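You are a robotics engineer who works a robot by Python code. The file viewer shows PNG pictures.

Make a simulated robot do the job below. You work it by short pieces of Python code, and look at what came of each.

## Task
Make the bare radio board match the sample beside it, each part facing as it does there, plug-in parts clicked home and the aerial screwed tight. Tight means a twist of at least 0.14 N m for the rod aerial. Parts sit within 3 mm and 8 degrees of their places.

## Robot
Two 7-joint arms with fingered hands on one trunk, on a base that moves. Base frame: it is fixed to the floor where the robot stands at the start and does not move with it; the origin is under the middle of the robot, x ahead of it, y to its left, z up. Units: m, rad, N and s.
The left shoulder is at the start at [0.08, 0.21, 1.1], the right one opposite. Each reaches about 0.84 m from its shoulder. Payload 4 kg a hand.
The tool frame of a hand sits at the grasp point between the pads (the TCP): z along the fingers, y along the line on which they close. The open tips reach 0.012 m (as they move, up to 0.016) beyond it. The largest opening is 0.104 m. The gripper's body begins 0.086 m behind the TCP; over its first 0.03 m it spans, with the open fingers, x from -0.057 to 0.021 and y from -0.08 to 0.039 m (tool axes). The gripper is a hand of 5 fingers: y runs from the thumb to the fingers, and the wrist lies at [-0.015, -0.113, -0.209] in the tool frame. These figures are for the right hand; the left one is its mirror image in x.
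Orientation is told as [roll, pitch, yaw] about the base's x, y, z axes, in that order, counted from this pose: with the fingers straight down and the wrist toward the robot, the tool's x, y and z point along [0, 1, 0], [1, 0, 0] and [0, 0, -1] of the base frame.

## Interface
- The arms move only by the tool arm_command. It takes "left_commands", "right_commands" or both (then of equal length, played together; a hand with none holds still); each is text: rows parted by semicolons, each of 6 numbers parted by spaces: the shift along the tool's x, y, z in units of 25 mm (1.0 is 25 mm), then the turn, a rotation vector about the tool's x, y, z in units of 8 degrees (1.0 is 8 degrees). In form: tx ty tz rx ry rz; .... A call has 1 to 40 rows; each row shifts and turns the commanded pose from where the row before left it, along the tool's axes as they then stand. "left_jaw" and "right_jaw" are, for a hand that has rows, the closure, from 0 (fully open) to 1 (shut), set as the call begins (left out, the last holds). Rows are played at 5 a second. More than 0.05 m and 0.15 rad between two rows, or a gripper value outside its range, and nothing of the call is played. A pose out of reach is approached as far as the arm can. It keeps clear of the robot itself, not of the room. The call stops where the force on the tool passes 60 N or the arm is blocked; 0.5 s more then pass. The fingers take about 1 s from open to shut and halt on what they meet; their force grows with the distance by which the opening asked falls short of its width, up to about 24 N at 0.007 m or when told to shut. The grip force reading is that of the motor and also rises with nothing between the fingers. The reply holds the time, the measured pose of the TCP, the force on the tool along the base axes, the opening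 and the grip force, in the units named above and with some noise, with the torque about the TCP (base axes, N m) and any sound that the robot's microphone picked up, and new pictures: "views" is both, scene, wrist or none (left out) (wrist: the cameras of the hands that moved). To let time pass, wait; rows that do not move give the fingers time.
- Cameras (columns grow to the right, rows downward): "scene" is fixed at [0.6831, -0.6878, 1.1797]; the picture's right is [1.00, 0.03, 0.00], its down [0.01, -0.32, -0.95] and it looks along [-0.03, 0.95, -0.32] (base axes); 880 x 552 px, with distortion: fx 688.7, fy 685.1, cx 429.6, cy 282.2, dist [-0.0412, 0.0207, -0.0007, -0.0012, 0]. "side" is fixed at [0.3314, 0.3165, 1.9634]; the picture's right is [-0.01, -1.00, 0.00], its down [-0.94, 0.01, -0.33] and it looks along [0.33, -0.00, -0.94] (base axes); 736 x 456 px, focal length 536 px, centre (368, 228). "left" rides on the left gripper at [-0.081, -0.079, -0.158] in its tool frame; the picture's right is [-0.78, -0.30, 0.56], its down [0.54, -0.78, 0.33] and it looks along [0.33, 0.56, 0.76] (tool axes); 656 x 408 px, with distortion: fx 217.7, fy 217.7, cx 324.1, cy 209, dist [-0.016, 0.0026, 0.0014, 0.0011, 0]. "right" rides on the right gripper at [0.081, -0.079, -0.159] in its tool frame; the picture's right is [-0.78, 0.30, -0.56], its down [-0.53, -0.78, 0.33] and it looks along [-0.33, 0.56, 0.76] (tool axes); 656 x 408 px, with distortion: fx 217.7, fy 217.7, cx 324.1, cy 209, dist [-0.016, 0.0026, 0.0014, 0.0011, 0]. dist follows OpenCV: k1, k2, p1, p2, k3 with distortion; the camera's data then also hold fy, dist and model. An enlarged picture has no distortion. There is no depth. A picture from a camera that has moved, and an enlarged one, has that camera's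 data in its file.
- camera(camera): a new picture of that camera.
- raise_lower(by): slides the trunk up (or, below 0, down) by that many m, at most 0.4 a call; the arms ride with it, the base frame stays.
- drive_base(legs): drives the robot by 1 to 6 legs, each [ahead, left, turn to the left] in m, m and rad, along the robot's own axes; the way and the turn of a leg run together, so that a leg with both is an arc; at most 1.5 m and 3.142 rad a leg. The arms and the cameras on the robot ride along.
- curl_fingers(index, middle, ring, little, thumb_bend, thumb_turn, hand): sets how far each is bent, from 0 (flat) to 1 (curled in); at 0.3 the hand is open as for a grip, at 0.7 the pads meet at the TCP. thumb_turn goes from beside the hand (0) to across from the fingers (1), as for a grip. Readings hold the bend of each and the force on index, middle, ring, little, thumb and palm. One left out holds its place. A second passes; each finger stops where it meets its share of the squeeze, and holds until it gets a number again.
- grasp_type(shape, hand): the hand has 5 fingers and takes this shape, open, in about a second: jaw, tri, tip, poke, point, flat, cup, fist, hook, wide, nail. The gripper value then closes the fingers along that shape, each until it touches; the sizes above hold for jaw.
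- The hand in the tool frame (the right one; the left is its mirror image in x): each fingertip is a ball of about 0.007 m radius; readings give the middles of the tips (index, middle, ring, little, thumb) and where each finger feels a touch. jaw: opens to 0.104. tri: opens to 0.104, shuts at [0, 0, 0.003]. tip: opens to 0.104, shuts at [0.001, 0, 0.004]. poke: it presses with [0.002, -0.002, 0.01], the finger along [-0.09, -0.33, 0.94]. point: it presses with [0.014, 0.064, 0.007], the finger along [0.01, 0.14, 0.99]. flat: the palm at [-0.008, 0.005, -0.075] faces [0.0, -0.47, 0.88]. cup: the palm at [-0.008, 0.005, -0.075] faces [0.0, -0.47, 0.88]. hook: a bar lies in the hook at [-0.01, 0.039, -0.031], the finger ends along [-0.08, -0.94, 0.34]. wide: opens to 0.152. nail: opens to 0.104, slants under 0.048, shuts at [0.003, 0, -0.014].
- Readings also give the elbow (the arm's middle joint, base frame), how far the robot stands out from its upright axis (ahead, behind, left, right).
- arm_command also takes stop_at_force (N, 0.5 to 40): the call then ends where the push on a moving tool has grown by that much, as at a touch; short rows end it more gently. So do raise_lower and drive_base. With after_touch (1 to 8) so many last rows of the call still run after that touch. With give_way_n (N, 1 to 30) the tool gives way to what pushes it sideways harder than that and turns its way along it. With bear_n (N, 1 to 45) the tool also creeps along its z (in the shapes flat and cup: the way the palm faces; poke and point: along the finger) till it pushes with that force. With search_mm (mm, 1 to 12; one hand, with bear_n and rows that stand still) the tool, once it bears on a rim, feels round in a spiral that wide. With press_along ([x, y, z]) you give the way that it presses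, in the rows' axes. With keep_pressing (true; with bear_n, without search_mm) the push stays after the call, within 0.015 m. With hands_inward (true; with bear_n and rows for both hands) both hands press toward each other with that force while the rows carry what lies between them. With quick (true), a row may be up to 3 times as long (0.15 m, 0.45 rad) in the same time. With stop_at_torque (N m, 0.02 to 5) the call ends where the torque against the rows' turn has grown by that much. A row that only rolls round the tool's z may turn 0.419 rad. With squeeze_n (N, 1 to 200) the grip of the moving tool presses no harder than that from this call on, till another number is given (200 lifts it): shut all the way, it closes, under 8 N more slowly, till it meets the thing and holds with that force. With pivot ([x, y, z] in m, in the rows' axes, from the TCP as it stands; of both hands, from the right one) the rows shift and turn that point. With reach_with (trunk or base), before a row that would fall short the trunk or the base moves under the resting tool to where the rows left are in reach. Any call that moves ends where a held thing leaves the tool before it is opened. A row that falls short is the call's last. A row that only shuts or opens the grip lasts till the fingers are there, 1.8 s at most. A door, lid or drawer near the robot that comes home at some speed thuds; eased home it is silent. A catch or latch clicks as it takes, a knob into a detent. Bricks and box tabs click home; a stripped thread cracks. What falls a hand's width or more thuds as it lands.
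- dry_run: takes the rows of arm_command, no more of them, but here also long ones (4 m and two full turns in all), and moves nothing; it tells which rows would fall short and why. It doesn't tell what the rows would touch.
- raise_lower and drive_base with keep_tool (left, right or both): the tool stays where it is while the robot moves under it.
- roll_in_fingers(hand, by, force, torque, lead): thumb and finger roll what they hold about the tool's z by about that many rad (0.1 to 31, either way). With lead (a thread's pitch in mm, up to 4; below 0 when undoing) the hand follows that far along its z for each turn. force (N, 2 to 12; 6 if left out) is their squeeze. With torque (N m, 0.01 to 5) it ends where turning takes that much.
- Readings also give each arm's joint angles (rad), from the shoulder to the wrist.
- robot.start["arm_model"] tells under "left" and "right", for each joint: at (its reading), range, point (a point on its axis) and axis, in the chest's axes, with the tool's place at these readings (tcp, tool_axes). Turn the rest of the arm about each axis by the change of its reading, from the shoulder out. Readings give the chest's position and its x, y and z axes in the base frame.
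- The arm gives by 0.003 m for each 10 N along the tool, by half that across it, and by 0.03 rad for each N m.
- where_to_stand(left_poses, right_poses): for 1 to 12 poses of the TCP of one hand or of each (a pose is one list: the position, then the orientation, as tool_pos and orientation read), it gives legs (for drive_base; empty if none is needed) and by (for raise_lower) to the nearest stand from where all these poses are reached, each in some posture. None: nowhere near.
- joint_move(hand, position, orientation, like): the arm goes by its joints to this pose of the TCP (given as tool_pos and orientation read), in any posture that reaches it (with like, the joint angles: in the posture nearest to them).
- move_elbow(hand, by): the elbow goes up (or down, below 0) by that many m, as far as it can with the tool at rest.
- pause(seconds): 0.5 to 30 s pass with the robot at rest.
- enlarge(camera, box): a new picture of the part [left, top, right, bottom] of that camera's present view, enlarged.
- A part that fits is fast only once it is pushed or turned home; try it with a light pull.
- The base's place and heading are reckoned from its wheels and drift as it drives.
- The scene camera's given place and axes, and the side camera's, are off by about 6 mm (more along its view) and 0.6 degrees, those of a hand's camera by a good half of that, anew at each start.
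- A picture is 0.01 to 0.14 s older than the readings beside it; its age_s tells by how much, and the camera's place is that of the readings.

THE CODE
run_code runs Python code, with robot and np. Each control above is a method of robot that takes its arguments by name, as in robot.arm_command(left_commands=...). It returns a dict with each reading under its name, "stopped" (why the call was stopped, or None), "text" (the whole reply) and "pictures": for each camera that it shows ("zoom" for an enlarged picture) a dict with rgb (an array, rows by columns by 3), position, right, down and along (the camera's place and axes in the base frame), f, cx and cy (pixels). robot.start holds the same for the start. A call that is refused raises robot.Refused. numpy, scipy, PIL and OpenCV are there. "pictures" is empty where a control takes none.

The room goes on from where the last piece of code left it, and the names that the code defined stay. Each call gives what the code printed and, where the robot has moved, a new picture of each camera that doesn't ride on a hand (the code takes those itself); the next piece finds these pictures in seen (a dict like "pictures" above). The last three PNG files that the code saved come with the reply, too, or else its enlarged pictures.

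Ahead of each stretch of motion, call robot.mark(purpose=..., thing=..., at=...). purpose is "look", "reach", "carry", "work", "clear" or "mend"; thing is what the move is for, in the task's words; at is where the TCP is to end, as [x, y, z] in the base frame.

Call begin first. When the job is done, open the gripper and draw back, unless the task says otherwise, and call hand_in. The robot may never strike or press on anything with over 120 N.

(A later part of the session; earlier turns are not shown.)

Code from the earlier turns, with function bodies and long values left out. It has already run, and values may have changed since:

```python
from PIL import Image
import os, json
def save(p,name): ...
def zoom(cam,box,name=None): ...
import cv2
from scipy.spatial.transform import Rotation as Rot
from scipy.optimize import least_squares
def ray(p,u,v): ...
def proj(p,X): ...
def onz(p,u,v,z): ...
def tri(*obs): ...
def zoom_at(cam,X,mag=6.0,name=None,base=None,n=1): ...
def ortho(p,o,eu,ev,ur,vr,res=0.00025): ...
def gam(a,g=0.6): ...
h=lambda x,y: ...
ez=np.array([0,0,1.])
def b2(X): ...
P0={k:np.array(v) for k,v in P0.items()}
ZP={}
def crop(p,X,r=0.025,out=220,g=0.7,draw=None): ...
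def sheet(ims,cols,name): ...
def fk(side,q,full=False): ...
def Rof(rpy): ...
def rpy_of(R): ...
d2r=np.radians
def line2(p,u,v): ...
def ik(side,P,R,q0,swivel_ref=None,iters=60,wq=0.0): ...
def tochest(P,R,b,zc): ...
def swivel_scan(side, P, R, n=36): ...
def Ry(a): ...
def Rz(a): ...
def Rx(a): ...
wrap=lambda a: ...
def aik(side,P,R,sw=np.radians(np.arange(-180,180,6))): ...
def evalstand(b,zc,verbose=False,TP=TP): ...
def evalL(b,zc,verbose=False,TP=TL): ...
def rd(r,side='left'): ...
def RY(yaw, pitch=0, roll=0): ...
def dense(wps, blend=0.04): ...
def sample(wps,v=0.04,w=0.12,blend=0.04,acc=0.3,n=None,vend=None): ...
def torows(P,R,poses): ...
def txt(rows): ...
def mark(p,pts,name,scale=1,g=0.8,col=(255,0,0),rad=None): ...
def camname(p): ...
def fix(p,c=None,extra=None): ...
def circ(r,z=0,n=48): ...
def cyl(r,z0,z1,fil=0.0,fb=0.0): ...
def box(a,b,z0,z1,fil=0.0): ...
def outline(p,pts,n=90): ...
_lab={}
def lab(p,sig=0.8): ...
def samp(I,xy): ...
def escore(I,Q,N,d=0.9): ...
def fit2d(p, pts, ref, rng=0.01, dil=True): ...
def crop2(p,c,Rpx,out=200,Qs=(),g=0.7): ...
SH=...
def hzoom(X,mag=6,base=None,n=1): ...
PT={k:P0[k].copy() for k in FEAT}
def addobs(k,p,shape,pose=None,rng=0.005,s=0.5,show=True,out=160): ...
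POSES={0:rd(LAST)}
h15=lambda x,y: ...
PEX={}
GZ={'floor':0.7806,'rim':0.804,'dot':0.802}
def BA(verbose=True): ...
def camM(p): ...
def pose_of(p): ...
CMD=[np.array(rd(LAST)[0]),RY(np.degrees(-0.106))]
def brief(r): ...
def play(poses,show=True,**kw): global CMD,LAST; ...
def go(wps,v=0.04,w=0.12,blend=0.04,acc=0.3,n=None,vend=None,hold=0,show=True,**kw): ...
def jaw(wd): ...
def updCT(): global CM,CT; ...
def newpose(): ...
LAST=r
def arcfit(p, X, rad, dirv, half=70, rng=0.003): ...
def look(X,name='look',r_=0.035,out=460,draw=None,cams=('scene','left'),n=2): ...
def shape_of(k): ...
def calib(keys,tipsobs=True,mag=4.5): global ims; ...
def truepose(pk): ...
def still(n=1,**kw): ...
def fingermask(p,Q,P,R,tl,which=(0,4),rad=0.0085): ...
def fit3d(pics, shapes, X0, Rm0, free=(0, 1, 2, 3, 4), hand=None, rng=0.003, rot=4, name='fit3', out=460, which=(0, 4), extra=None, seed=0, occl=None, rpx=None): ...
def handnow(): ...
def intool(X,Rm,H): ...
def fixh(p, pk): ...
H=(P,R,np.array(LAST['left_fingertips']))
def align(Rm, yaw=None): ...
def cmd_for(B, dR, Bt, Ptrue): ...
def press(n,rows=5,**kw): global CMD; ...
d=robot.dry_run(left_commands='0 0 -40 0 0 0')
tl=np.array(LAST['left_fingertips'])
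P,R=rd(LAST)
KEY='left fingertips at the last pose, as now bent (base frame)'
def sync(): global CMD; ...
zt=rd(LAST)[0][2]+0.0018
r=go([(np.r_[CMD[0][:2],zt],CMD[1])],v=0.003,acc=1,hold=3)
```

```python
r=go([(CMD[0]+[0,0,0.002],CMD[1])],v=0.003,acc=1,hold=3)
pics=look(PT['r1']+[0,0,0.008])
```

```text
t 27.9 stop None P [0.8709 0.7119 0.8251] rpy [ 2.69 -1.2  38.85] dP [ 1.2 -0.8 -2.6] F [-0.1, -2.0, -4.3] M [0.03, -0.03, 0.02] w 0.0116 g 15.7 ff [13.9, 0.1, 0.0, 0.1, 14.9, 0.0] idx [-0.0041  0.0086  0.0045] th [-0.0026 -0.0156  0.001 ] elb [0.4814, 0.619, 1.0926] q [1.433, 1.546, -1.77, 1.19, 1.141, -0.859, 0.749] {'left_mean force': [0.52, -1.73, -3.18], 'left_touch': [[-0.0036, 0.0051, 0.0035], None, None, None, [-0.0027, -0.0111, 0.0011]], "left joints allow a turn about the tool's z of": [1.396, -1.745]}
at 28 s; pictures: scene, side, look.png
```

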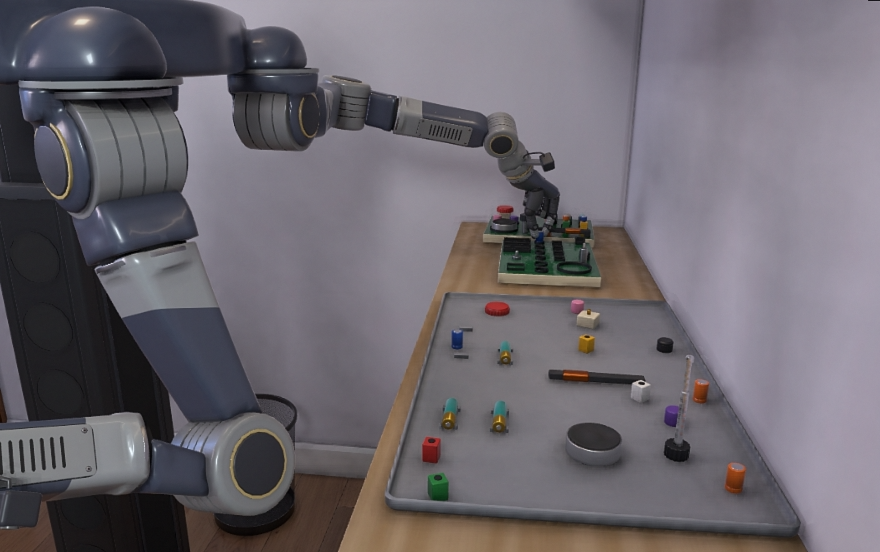

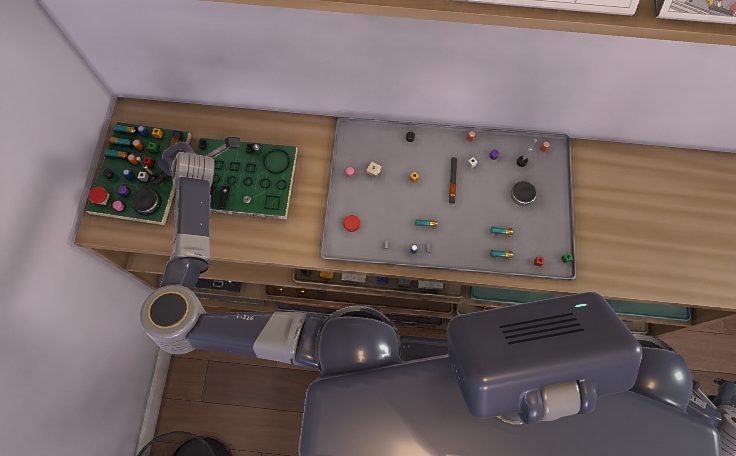

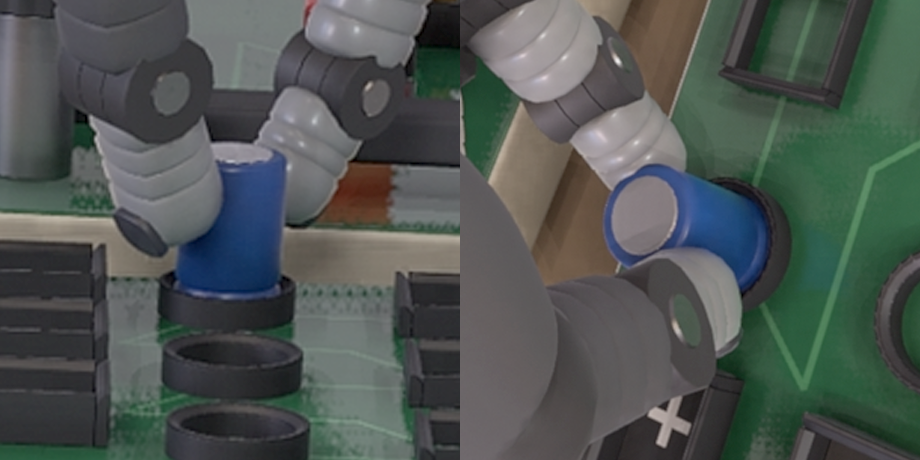

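```python
FZ=GZ['floor']
CUBE=[box(.016,.016,-.022,-.0006,.0008),SH['dot']]
def sqedge(a,z): return np.array([[sx*a/2,sy*a/2,z] for sx in(-1,1) for sy in(-1,1)])
YAW={}
ims=[]
def fitshow(pics,shapes,X0,R0_,**kw):
    X,Rm=fit3d(pics,shapes,X0,R0_,name='tmp',out=260,**kw); ims.append(np.array(Image.open('tmp.png'))); return X,Rm
for k,y0 in {'yellow':42,'white':35,'red':-3,'green':23}.items():
    X,Rm=fitshow(ZP[k].values(),CUBE+[sqedge(.0152,-.0008)],PT[k],Rz(d2r(y0)),free=(0,1,2,5),rng=0.0005,rot=8)
    YAW[k]=np.degrees(np.arctan2(Rm[1,0],Rm[0,0])); print(k,X,(X-PT[k])*1000,YAW[k])
TUN=[box(.028,.028,-.018,0,.0012),cyl(.003,0,.008,.001)]
X,Rm=fitshow(ZP['tuner'].values(),TUN,np.array([0.893,0.294,FZ+0.018]),Rz(d2r(-29)),free=(0,1,2,5),rng=0.003,rot=5); PT['tuner']=X; YAW['tuner']=np.degrees(np.arctan2(Rm[1,0],Rm[0,0])); print('tuner',X,X[2]-FZ,YAW['tuner'])
def xcyl(r,x0,x1,f=0.0005): c=cyl(r,x0,x1,f,f); return c[:,[2,0,1]]
BAT=[xcyl(.007,-.025,.0245),xcyl(.007,.0085,.0245)]
for k in('batA','batB','batC'):
    X0=P0[k]+[0,-0.004,0]; X0[2]=FZ+0.007
    X,Rm=fitshow(ZP[k].values(),BAT,X0,Rz(d2r(-95)),free=(0,1,2,5),rng=0.004,rot=3); PT[k]=X; YAW[k]=np.degrees(np.arctan2(Rm[1,0],Rm[0,0])); print(k,X,X[2]-FZ,YAW[k])
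sheet(ims,2,'fits'); os.remove('tmp.png')
```

```text
yellow [0.8728 0.1958 0.8065] [-0.0768 -0.0906 -0.049 ] 42.7856774369691
white [0.9113 0.0544 0.8064] [-0.005  -0.0227 -0.2011] 34.602661123876466
red [ 0.6633 -0.0807  0.8064] [ 0.0486 -0.0659 -0.1837] -11.307815182851039
green [ 0.6708 -0.1451  0.8065] [-0.0265 -0.1073 -0.1334] 17.35280576202795
tuner [0.8939 0.2927 0.8026] 0.01815830064670676 -28.687926046388945
batA [0.7579 0.1713 0.792 ] 0.007588777938280833 -93.79315838337955
batB [ 0.7382 -0.0029  0.7918] 0.007337369746951539 -96.56470522354859
batC [0.6825 0.002  0.7918] 0.007357487696325937 -95.36978653082164
at 28 s; pictures: fits.png
```

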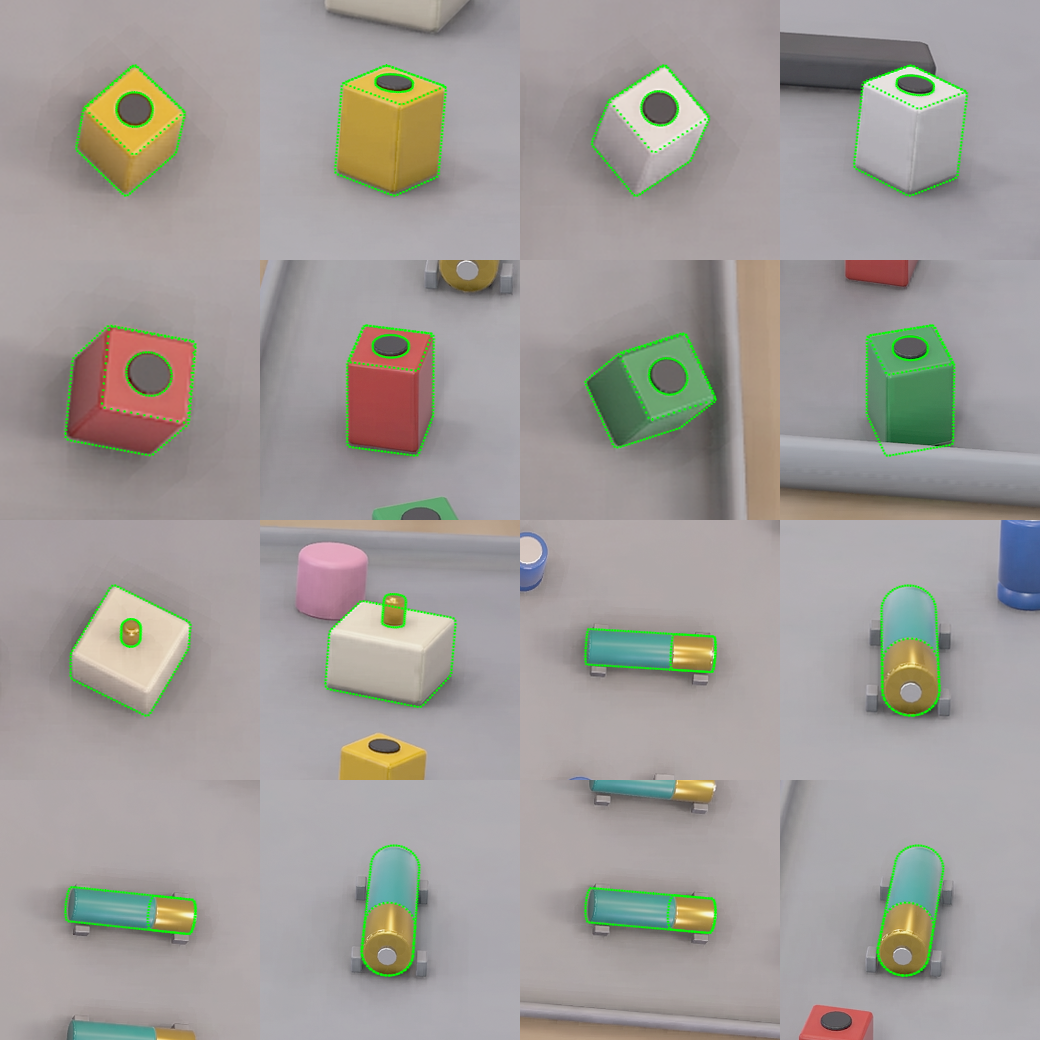

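```python
d=PT['r6']-PT['r1']; BY=np.degrees(np.arctan2(d[1],d[0]))+90; d=PT['sq4']-PT['sq1']; print(BY,np.degrees(np.arctan2(d[1],d[0]))+90)
ev=np.array([np.cos(d2r(BY)),np.sin(d2r(BY)),0]); eu=np.array([ev[1],-ev[0],0]); RB=np.stack([eu,ev,ez],1)
def release(thing,wd,up=0.03,shift=np.zeros(3)):
    robot.mark(purpose='clear',thing=thing,at=list(CMD[0]+shift))
    return play([(CMD[0]+shift,CMD[1])],left_jaw=jaw(wd))
def reach(thing,G,Rg,wd,zc=0.875,via=(),up=None,hold=2,hv=0.045):
    robot.mark(purpose='reach',thing=thing,at=list(G))
    w=[(np.r_[CMD[0][:2],up or zc],CMD[1])]+list(via)+[(np.r_[G[:2],max(zc-0.015,G[2]+hv)],Rg),(G,Rg)]
    poses=sample([tuple(CMD)]+w,0.046,0.135,[0.03]+[0.08]*len(via)+[0.025],0.25,None,0.15); poses+=[poses[-1]]*hold
    d=robot.dry_run(left_commands=txt(torows(*CMD,poses[:40])))['text']
    if not d.startswith('every row'): print(d); raise RuntimeError('not in reach')
    return play(poses,**({} if wd is None else dict(left_jaw=jaw(wd))))
def check(k,shapes,X0,Rm0,free=(0,1,5),cams=('scene','left'),rng=0.002,rot=2,which=(0,4),**kw):
    global H,pics
    H=handnow(); pics={c:(hzoom(X0-[0,0,0.008],kw.pop('mag',4),n=2) if c=='left' else zoom_at(c,X0,6,n=2,base=fix(robot.start['pictures'][c]))) for c in cams}
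    X,Rm=fit3d(pics.values(),shapes,X0,Rm0,free=free,hand=H,rng=rng,rot=rot,which=which,**kw)
    o,Ro=intool(X,Rm,H); print(k,'at',X,'d',np.round((X-X0)*1000,1),'in tool',np.round(o*1000,1),'yaw',round(np.degrees(np.arctan2(Rm[1,0],Rm[0,0])),1),'tilt',np.round(np.degrees(Rm[:2,2]),1))
    return X,Rm
CUBE=CUBE[:2]+[sqedge(.0152,-.0008)]
release('blue capacitor',0.028)
k='yellow'; r=reach('yellow cube',PT[k]+[0,0,-0.0035],RY(YAW[k]),0.028)
X,Rm=check(k,CUBE,PT[k],Rz(d2r(YAW[k])))
```

```text
-5.959475542492044 -5.995768730038321
t 30.2 stop None P [0.8708 0.7115 0.8251] rpy [ 2.52 -1.09 39.02] dP [ 1.1 -1.2 -2.6] F [0.0, -0.3, -0.3] M [0.0, -0.01, 0.02] w 0.0293 g 0.1 ff [0.1, 0.1, 0.0, 0.0, 0.1, 0.0] idx [-0.001   0.0213  0.0033] th [-0.0009 -0.0221  0.0039] elb [0.4814, 0.619, 1.0926] q [1.431, 1.545, -1.77, 1.19, 1.14, -0.86, 0.75] {'left_mean force': [0.08, -0.11, -0.28], "left joints allow a turn about the tool's z of": [1.396, -1.571]}
t 35.2 stop None P [0.8729 0.1963 0.8039] rpy [ 0.17  0.06 42.8 ] dP [0.1 0.4 0.8] F [-0.1, 0.3, -1.0] M [-0.02, -0.01, -0.01] w 0.0293 g 0.0 ff [0.0, 0.0, 0.1, 0.0, 0.0, 0.0] idx [-0.001   0.0213  0.0033] th [-0.0009 -0.0221  0.0039] elb [0.7111, 0.4152, 1.0779] q [0.353, 1.494, -1.784, 1.503, 0.934, -1.653, 2.058] {'left_mean force': [-0.11, -0.08, -0.27], "left joints allow a turn about the tool's z of": [1.396, -1.571]}
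yellow at [0.8728 0.1959 0.8066] d [0.  0.1 0. ] in tool [-0.1 -1.7 -4.7] yaw 42.9 tilt [0. 0.]
at 35 s; pictures: scene, side, fit3.png
```

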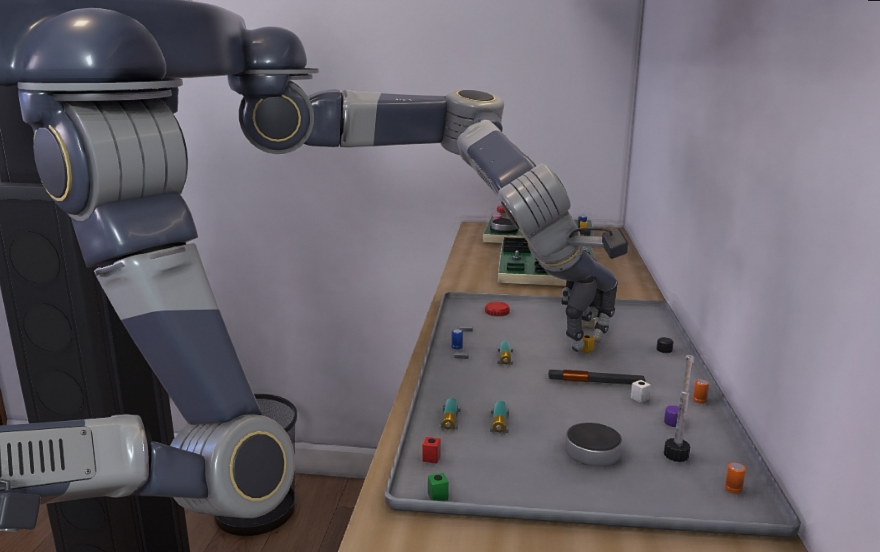

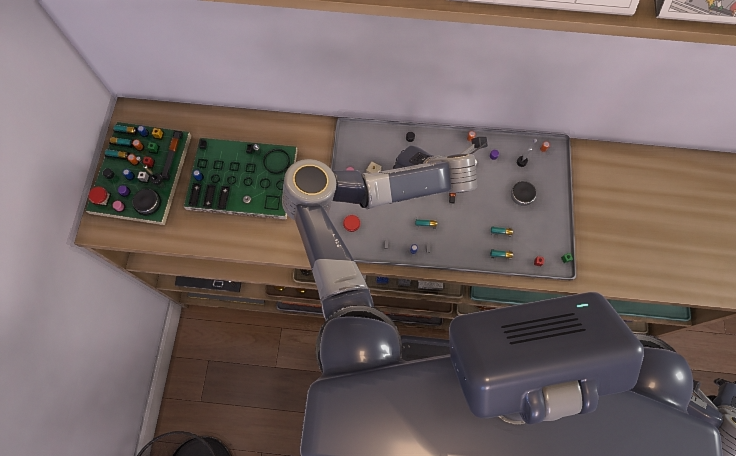

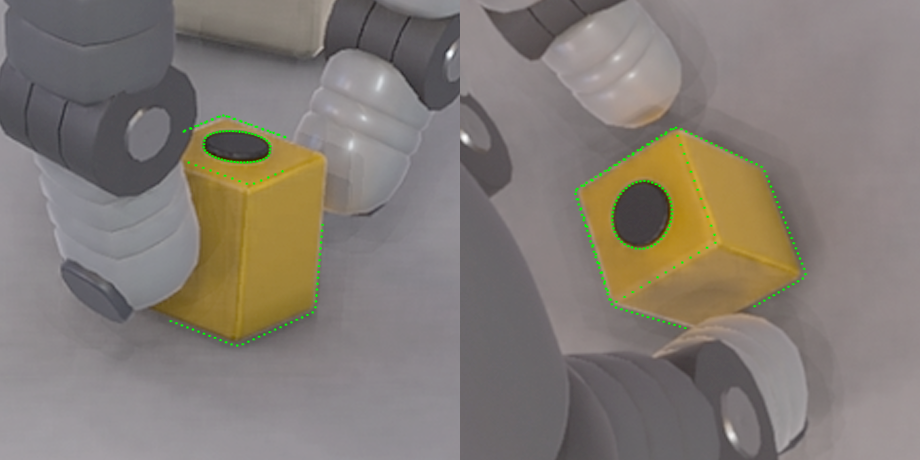

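```python
def grip(n=14): return still(1,left_jaw=1.0,squeeze_n=n)
def yawof(R): return np.degrees(np.arctan2(R[1,0],R[0,0]))
def carry(thing,X,Rm,Xt,dR,zc=0.885,via=(),hold=2,lift=None):
    # X,Rm: the part now; Xt: where its point X is to hover; dR: world turn on the way
    T,Rt=cmd_for(X,dR,Xt,CMD[0]); robot.mark(purpose='carry',thing=thing,at=list(T))
    w=[(np.r_[CMD[0][:2],lift or zc-0.005],CMD[1])]+list(via)+[(np.r_[T[:2],max(zc,T[2]+0.035)],Rt),(T,Rt)]
    poses=sample([tuple(CMD)]+w,0.046,0.135,[0.04]+[0.08]*len(via)+[0.03],0.25,None,0.15); poses+=[poses[-1]]*hold
    d=robot.dry_run(left_commands=txt(torows(*CMD,poses[:40])))['text']
    if not d.startswith('every row'): print(d); raise RuntimeError('not in reach')
    play(poses); return Xt,dR@Rm
r=grip(14)
X,Rm=check(k,CUBE,X,Rm,free=(0,1,2,3,4,5),rng=0.002,rot=3,name='fit2')
X,Rm=carry('yellow cube',X,Rm,PT['sq1']+[0,0,0.005+0.022],align(Rm,BY+90))
X,Rm=check(k,CUBE,X,Rm,free=(0,1,2,3,4,5),rng=0.003,rot=4,extra=[sqedge(.0204,0)@RB.T+PT['sq1']],rpx=0.03)
print('bottom-socket',(X-0.022*Rm[:,2]-PT['sq1'])*1000)
```

```text
t 36.7 stop None P [0.8725 0.1958 0.8037] rpy [ 0.17  0.06 42.8 ] dP [-0.3 -0.1  0.6] F [-0.4, 0.4, 0.0] M [-0.01, -0.02, -0.01] w 0.0087 g 14.1 ff [13.0, 0.0, 0.1, 0.0, 13.1, 0.1] idx [-0.0018  0.0101  0.0033] th [ 0.0006 -0.0146  0.0033] elb [0.7111, 0.4152, 1.0779] q [0.351, 1.494, -1.784, 1.504, 0.932, -1.655, 2.059] {'left_mean force': [-0.12, -0.04, 0.06], 'left_touch': [[-0.0006, 0.0059, 0.0035], None, None, None, [-0.001, -0.0103, 0.0033]], "left joints allow a turn about the tool's z of": [1.396, -1.571]}
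yellow at [0.8724 0.1948 0.8073] d [-0.5 -1.1  0.7] in tool [-0.5 -2.2 -5.5] yaw 42.2 tilt [ 2.6 -0.9]
t 41.6 stop None P [0.9073 0.7047 0.8302] rpy [-2.29 -1.2  84.74] dP [1.4 0.5 0.1] F [-0.3, 0.4, -0.2] M [0.0, -0.01, 0.0] w 0.0088 g 14.1 ff [14.2, 0.0, 0.1, 0.1, 14.1, 0.1] idx [-0.003   0.0114  0.0039] th [-0.002  -0.0142  0.0025] elb [0.5714, 0.588, 1.0888] q [1.093, 1.529, -1.752, 0.911, 0.972, -1.302, 1.569] {'left_mean force': [0.03, -0.08, -0.62], 'left_touch': [[-0.0026, 0.0068, 0.0047], None, None, None, [-0.002, -0.0088, 0.0033]], "left joints allow a turn about the tool's z of": [2.094, -0.698]}
yellow at [0.9082 0.7049 0.8332] d [ 2.2  1.9 -1.1] in tool [-0.5 -0.4 -2.7] yaw 85.0 tilt [-6.5  1.9]
bottom-socket [4.6799 1.1791 4.0471]
at 42 s; pictures: scene, side, fit2.png, fit3.png
```

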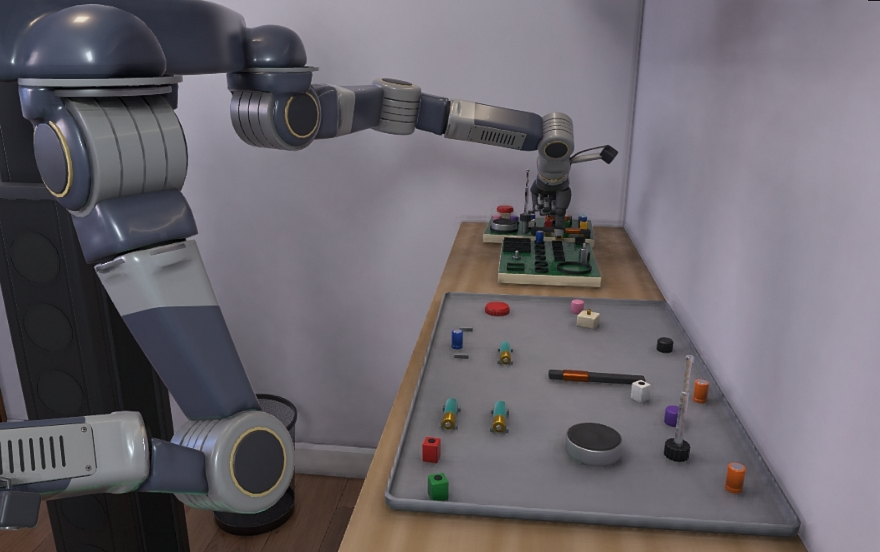

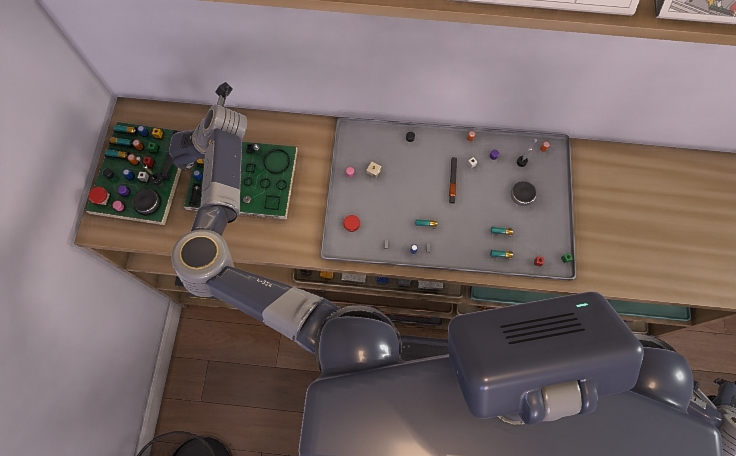

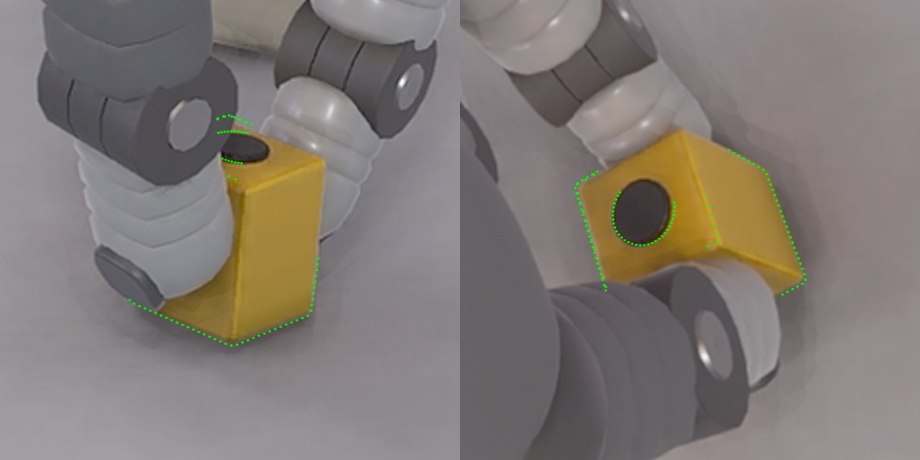

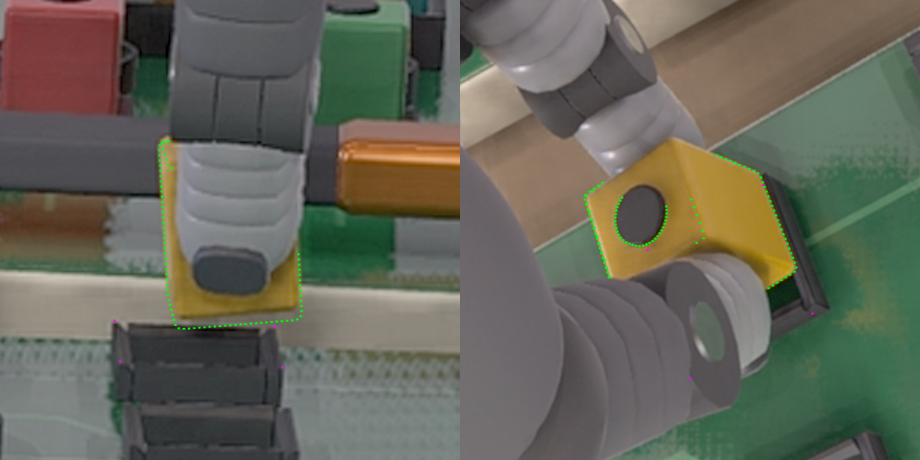

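```python
LW=1.0
def lab(p,sig=0.8):
    k=(id(p['rgb']),sig,LW)
    if k not in _lab:
        if len(_lab)>60: _lab.clear()
        I=cv2.cvtColor(np.asarray(p['rgb']).astype(np.float32)/255,cv2.COLOR_RGB2Lab); I[...,0]*=LW
        _lab[k]=(p['rgb'],cv2.GaussianBlur(I,(0,0),sig))
    return _lab[k][1]
REG={}
def register(keys,show=True):
    # correction of the hand camera's present pose from things whose places are known
    global LW
    LW=1.0; L=robot.camera(camera='left')['pictures']['left']; P,R=pose_of(L); ob=[]; im=[]
    for k in keys:
        u,v=proj(fix(L),PT[k])[0]
        if not(30<u<625 and 30<v<380): continue
        p=fix(hzoom(PT[k],4 if k!='spkS' else 3,L,1)); uv,dl,sc,Q=fit2d(p,shape_of(k)+PT[k],PT[k],0.002,dil=False); ob.append((p,PT[k],uv,k))
        i=crop2(p,Q.mean(0),max(np.ptp(Q,axis=0).max()*0.7,30),130,[Q],0.55); cv2.putText(i,k,(2,12),0,0.45,(255,255,255)); im.append(i)
    def rs(e):
        Re=Rot.from_rotvec(e[:3]).as_matrix()
        return np.concatenate([(proj(p,Re.T@(X-P-e[3:])+P)[0]-uv)/0.8 for p,X,uv,k in ob]+[e[:3]/0.0015,e[3:]/0.0005])
    o=least_squares(rs,np.zeros(6),loss='cauchy',f_scale=2,x_scale=0.001); e=o.x
    POSES['now']=(P,R); PEX['now']=e; res=np.linalg.norm(rs(e)[:-6].reshape(-1,2),axis=1)*0.8
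    print('reg',np.round(e*1000,1),{x[3]:round(float(v),1) for x,v in zip(ob,res)})
    if show and im: sheet(im,len(im),'reg')
    return truepose('now')
def check(k,shapes,X0,Rm0,free=(0,1,5),cams=('scene','left'),rng=0.002,rot=2,which=(0,4),reg=None,lw=None,mag=4,**kw):
    global H,pics,LW
    H=handnow()
    pics={c:(hzoom(X0-[0,0,0.008],mag,n=2) if c=='left' else zoom_at(c,X0,6,n=2,base=fix(robot.start['pictures'][c]))) for c in cams}
    pl=list(pics.values())
    if reg:
        H=(*register(reg),H[2]); pl=[fixh(p,'now') for p in pl]; POSES.pop('now')
    LW=lw if lw is not None else (1.0 if k in('white','black','spk','aerial','ferr') else 0.3)
    X,Rm=fit3d(pl,shapes,X0,Rm0,free=free,hand=H,rng=rng,rot=rot,which=which,**kw); LW=1.0
    o,Ro=intool(X,Rm,H); print(k,'at',X,'d',np.round((X-X0)*1000,1),'in tool',np.round(o*1000,1),'yaw',round(yawof(Rm),1),'tilt',np.round(np.degrees(Rm[:2,2]),1),'hand-cmd',np.round((H[0]-CMD[0])*1000,1))
    return X,Rm
def fingermask(p,Q,P,R,tl,which=(0,4),rad=0.0078):
    m=np.ones(len(Q),bool); o=R.T@(p['position']-P)
    for i in which:
        sg=-1 if i==4 else 1
        if o[1]*sg<-0.3*np.linalg.norm(o[:2]): continue   # this finger is behind the part
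        for t in np.linspace(0,1,8):
            X=P+R@(tl[i]+t*np.array([0,sg*0.014,-0.028])); c=proj(p,X)[0]; k=p['f']/((X-p['position'])@p['along'])
            m&=np.linalg.norm(Q-c,axis=1)>(rad+0.002*t)*k
    return m
def sqline(a,n=10): 
    t=np.linspace(-a/2,a/2,n); o=np.full(n,a/2); z=np.zeros(n); return np.vstack([np.c_[t,o,z],np.c_[t,-o,z],np.c_[o,t,z],np.c_[-o,t,z]])
ALL=(0,1,2,3,4,5)
X,Rm=check(k,CUBE,X,Rm,free=ALL,rng=0.002,rot=3,extra=[sqline(.0204)@RB.T+PT['sq1']],rpx=0.03,reg=['sq3','sq4','r3','r4','r5','spkS'])
print('bottom-socket',(X-0.022*Rm[:,2]-PT['sq1'])*1000)
```

```text
reg [-0.2  0.1 -0.1 -0.7 -1.2  0.1] {'sq3': 0.3, 'r3': 0.3}
yellow at [0.9079 0.7031 0.8344] d [-0.3 -1.9  1.2] in tool [-1.  -1.  -3.7] yaw 85.3 tilt [-6.3  2.3] hand-cmd [ 1.3 -0.   0.5]
bottom-socket [ 4.3224 -0.8432  5.2351]
at 42 s; pictures: reg.png, fit3.png
```

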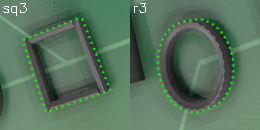

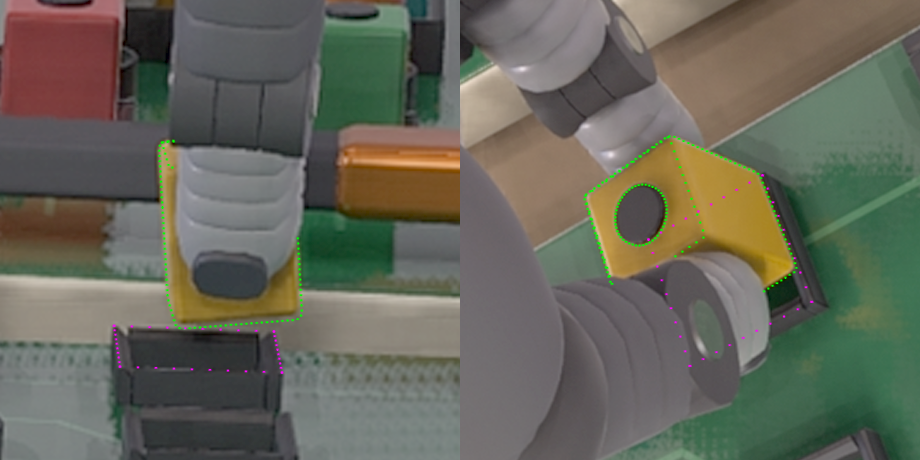

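```python
ZB=GZ['rim']-0.0056
def insert(thing,B,dR,sock,zseat=None,zrim=None,over=0.001,v=0.0022):
    zseat=ZB if zseat is None else zseat; zrim=sock[2] if zrim is None else zrim
    w1=cmd_for(B,dR,np.r_[sock[:2],zrim+0.0028],H[0]); w2=cmd_for(B,dR,np.r_[sock[:2],zseat-over],H[0])
    robot.mark(purpose='carry',thing=thing,at=list(w2[0]))
    r=go([w1,w2],v=v,w=0.04,blend=0.001,acc=1,hold=2,stop_at_force=8)
    if r['stopped']: sync()
    return r
def presshome(thing,n=10,rows=5):
    robot.mark(purpose='work',thing=thing,at=list(CMD[0]))
    r=press(n,rows); print('aim moved',sync()[0]); return r
def pull(thing,extra=0.0026):
    robot.mark(purpose='work',thing=thing,at=list(rd(LAST)[0]))
    F=LAST['left_wrist_force'][2]
    dz=0.5*((rd(LAST)[0][2]-CMD[0][2])+F/1700)+extra
    return go([(CMD[0]+[0,0,dz],CMD[1])],v=0.003,acc=1,hold=3)
r=insert('yellow cube',X-0.022*Rm[:,2],align(Rm,BY+90),PT['sq1'])
if not r['stopped'] and r['left_mean force'][2]<4:
    r=presshome('yellow cube')
    if 'snap' in str(r.get('heard')): r=pull('yellow cube')
pics=look(PT['sq1']+[0,0,0.008])
```

```text
t 43.9 stop None P [0.9044 0.704  0.82  ] rpy [ 3.9  -3.04 82.85] dP [ 0.8 -0.3  1.4] F [2.6, 1.7, 2.1] M [0.0, -0.01, 0.0] w 0.0093 g 14.0 ff [14.9, 0.0, 0.0, 0.1, 13.0, 0.0] idx [-0.003   0.0114  0.0039] th [-0.002  -0.0142  0.0025] elb [0.5946, 0.5728, 1.0854] q [1.026, 1.511, -1.782, 0.838, 0.951, -1.339, 1.499] {'left_mean force': [0.76, 0.63, 1.32], 'left_touch': [[-0.0029, 0.0072, 0.0041], None, None, None, [-0.0023, -0.009, 0.003]], "left joints allow a turn about the tool's z of": [1.92, -0.524], 'heard': 'snap'}
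t 45.0 stop None P [0.9061 0.7028 0.8177] rpy [ 3.84 -3.21 82.91] dP [ 2.5 -1.5 -0.9] F [3.2, 0.4, 8.8] M [-0.05, 0.0, 0.0] w 0.0097 g 13.7 ff [16.3, 0.1, 0.1, 0.0, 15.2, 0.0] idx [-0.0019  0.011   0.0033] th [-0.0006 -0.0145  0.003 ] elb [0.5933, 0.577, 1.0848] q [1.021, 1.504, -1.78, 0.829, 0.944, -1.333, 1.501] {'left_mean force': [2.58, 0.93, 6.66], 'left_touch': [[-0.0006, 0.0071, 0.0039], None, None, None, [-0.0014, -0.0094, 0.0031]], "left joints allow a turn about the tool's z of": [1.92, -0.524]}
aim moved [ 0.2  -0.19 -6.59]
at 45 s; pictures: scene, side, look.png
```

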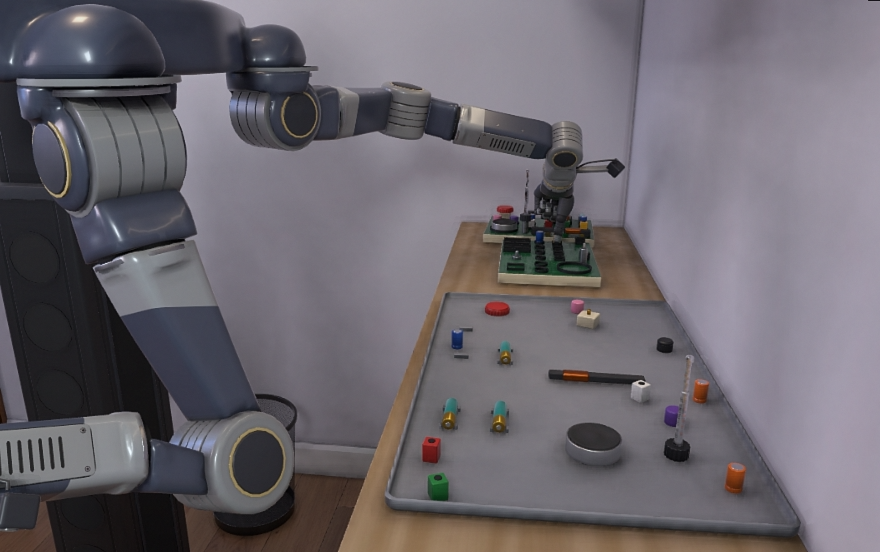

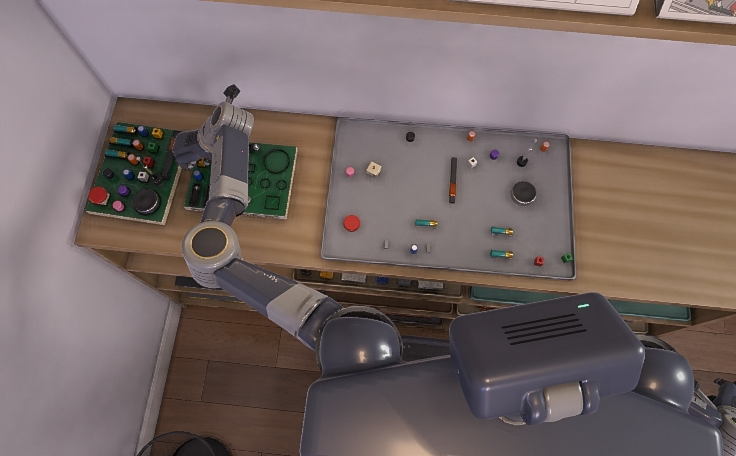

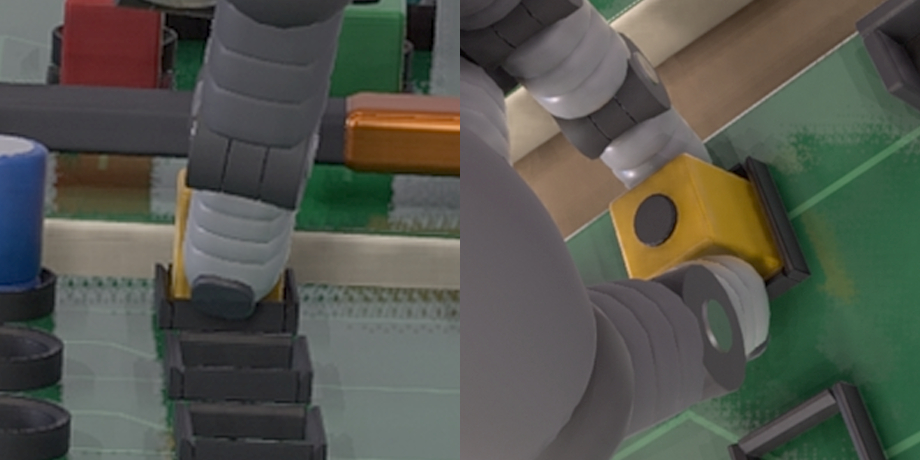

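```python
r=pull('yellow cube')
pS,pC=fix(ZP['green']['side']),fix(ZP['green']['scene'])
G=PT['green']; ims=[]
for p in (pS,pC):
    dr=[(np.array([[x,y,FZ+z] for x in np.arange(0.63,0.72,0.003)])+np.outer(np.arange(0.63,0.72,0.003)-0.67,[0,-0.104,0]),c) for y,z,c in((-0.160,0,(0,255,0)),(-0.166,0.008,(255,0,255)))]
    ims.append(crop(p,G-[0.005,0.008,0.015],0.05,600,draw=dr)[0])
sheet(ims,2,'fits')
```

```text
t 46.3 stop None P [0.9051 0.7034 0.8207] rpy [ 3.9  -2.92 82.85] dP [ 1.3 -0.8  0.6] F [4.0, 2.7, -1.2] M [-0.01, -0.04, 0.02] w 0.0089 g 14.1 ff [15.3, 0.1, 0.0, 0.1, 12.9, 0.0] idx [-0.0019  0.011   0.0033] th [-0.0006 -0.0145  0.003 ] elb [0.5907, 0.5779, 1.0859] q [1.03, 1.51, -1.773, 0.841, 0.946, -1.344, 1.497] {'left_mean force': [3.67, 2.08, -0.77], 'left_touch': [[-0.001, 0.0077, 0.0046], None, None, None, [-0.0016, -0.0089, 0.0036]], "left joints allow a turn about the tool's z of": [1.92, -0.524]}
at 46 s; pictures: scene, side, fits.png
```

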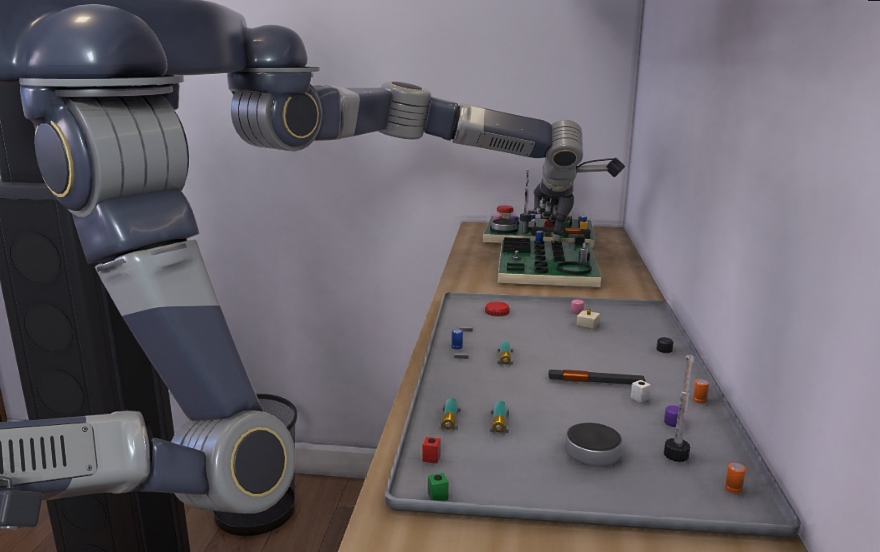

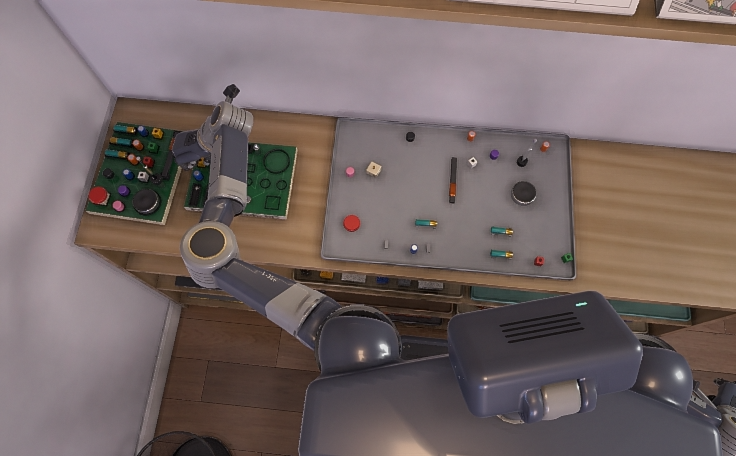

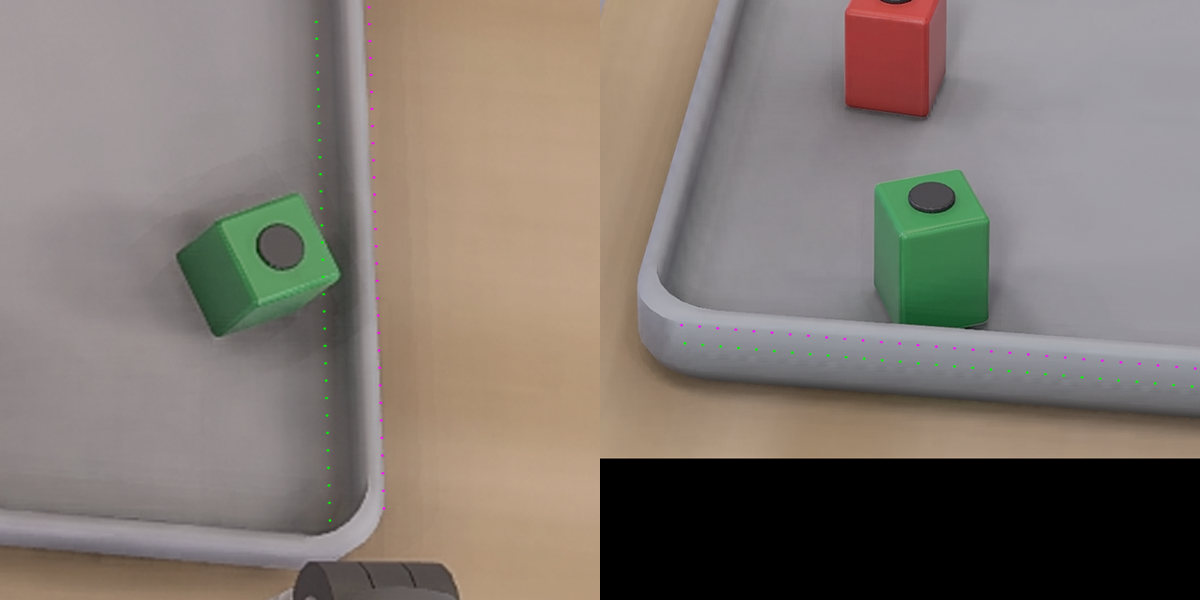

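```python
release('yellow cube',0.026)
k='green'; r=reach('green cube',PT[k]+[0,0,-0.003],RY(YAW[k]),0.026)
X,Rm=check(k,CUBE,PT[k],Rz(d2r(YAW[k])))
```

```text
t 48.2 stop None P [0.9058 0.7037 0.8205] rpy [ 4.01 -2.81 82.96] dP [ 2.  -0.5  0.4] F [0.1, 0.3, 0.6] M [0.02, 0.0, 0.04] w 0.024 g 0.0 ff [0.0, 0.1, 0.0, 0.0, 0.0, 0.1] idx [-0.0003  0.0192  0.0054] th [-0.0005 -0.0212  0.0035] elb [0.5912, 0.5767, 1.0851] q [1.025, 1.51, -1.773, 0.836, 0.946, -1.346, 1.496] {'left_mean force': [0.69, 0.35, -0.66], "left joints allow a turn about the tool's z of": [1.92, -0.524]}
t 54.7 stop None P [ 0.6686 -0.146   0.8029] rpy [ 0.23 -0.17 17.53] dP [-2.3 -1.  -0.7] F [0.3, -0.4, 0.6] M [0.02, 0.0, 0.0] w 0.0241 g 0.0 ff [0.0, 0.1, 0.0, 0.1, 0.0, 0.0] idx [-0.0003  0.0192  0.0054] th [-0.0005 -0.0212  0.0035] elb [0.6339, 0.1071, 1.1093] q [-0.754, 1.583, -1.957, 0.967, 1.257, -1.618, 2.168] {'left_mean force': [0.15, 0.11, -0.08], "left joints allow a turn about the tool's z of": [1.745, -0.698]}
green at [ 0.6708 -0.1452  0.8066] d [-0.1 -0.2  0. ] in tool [-0.8  1.1 -4.9] yaw 16.4 tilt [0. 0.] hand-cmd [-1.4  0.3 -1.9]
at 55 s; pictures: scene, side, fit3.png
```

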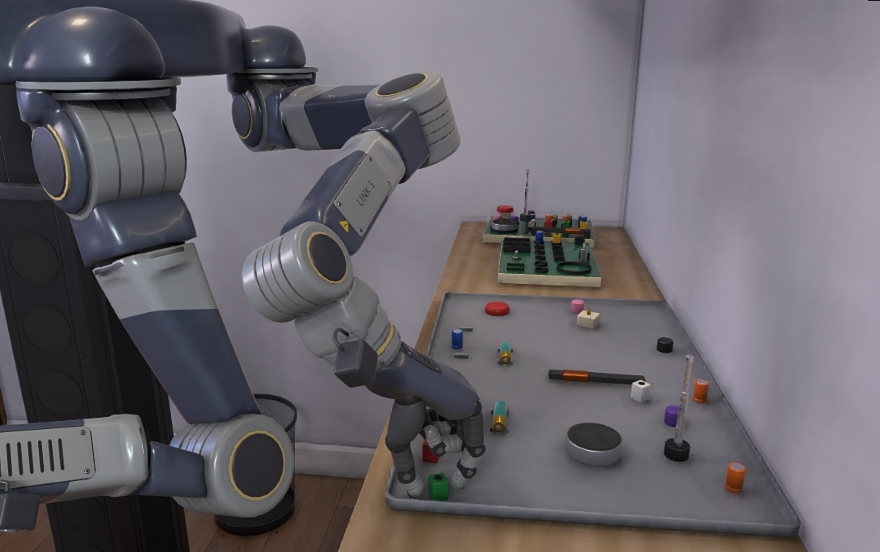

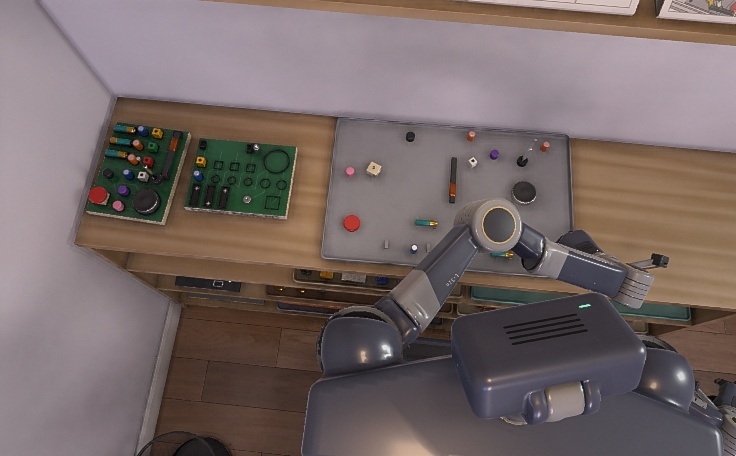

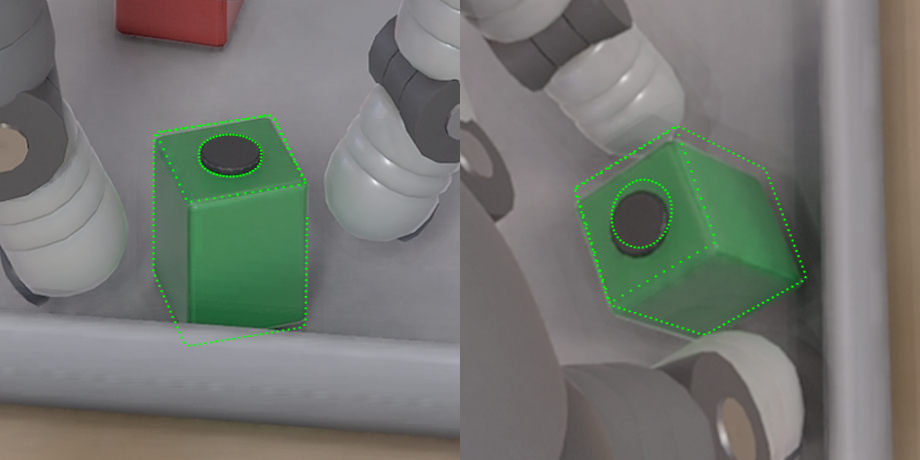

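```python
def held_xy(X):
    # the part's place after the grip: between the two touch points
    t=np.array(LAST['left_fingertips']); m=(t[0]+t[4])/2; Y=CMD[0]+CMD[1]@m; return np.r_[Y[:2],X[2]]
r=grip(14)
X,Rm=carry('green cube',held_xy(PT[k]),Rz(d2r(YAW[k])),PT['sq2']+[0,0,0.005+0.022],Rz(d2r(BY-YAW[k])))
X,Rm=check(k,CUBE,X,Rm,free=ALL,rng=0.003,rot=4,extra=[sqline(.0204)@RB.T+PT['sq2']],rpx=0.03,reg=['sq3','sq4','r3','r4','r5','r6'])
print('bottom-socket',(X-0.022*Rm[:,2]-PT['sq2'])*1000)
```

```text
t 56.0 stop None P [ 0.6686 -0.146   0.8028] rpy [ 0.23 -0.17 17.53] dP [-2.3 -1.  -0.8] F [-0.3, -0.1, 0.2] M [0.0, -0.01, 0.01] w 0.0109 g 14.0 ff [12.9, 0.0, 0.0, 0.0, 12.9, 0.0] idx [-0.0036  0.0104  0.0036] th [ 0.0024 -0.0141  0.0027] elb [0.6339, 0.1071, 1.1093] q [-0.754, 1.583, -1.957, 0.965, 1.257, -1.618, 2.168] {'left_mean force': [-0.08, 0.09, -0.05], 'left_touch': [[-0.0039, 0.006, 0.0035], None, None, None, [-0.0001, -0.0095, 0.0023]], "left joints allow a turn about the tool's z of": [1.745, -0.698]}
t 62.2 stop None P [0.9038 0.6638 0.8318] rpy [ 0.11  0.11 -6.07] dP [-0.1 -0.9  0.5] F [0.6, -0.3, -0.2] M [0.03, 0.03, -0.02] w 0.0106 g 13.7 ff [13.1, 0.0, 0.0, 0.0, 13.1, 0.0] idx [-0.0011  0.0104  0.0035] th [-0.0016 -0.0137  0.0023] elb [0.4991, 0.6131, 1.0641] q [1.356, 1.452, -1.571, 0.923, 1.792, -0.922, -0.546] {'left_mean force': [-0.02, 0.07, -0.17], 'left_touch': [[-0.0022, 0.0071, 0.0039], None, None, None, [-0.002, -0.0087, 0.0036]], "left joints allow a turn about the tool's z of": [0.698, -2.443]}
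reg [ 0.2 -0.1 -1.6  0.5 -1.  -0.2] {'sq3': 0.6, 'sq4': 0.6, 'r3': 0.4, 'r4': 0.3, 'r5': 0.5, 'r6': 0.4}
green at [0.9037 0.6642 0.835 ] d [ 1.7 -0.1  0.7] in tool [-0.5 -0.8 -3.8] yaw -10.2 tilt [ 6.2 13. ] hand-cmd [ 0.6 -0.1 -0.2]
bottom-socket [-0.6667 -5.1091  6.3673]
at 62 s; pictures: scene, side, reg.png, fit3.png
```

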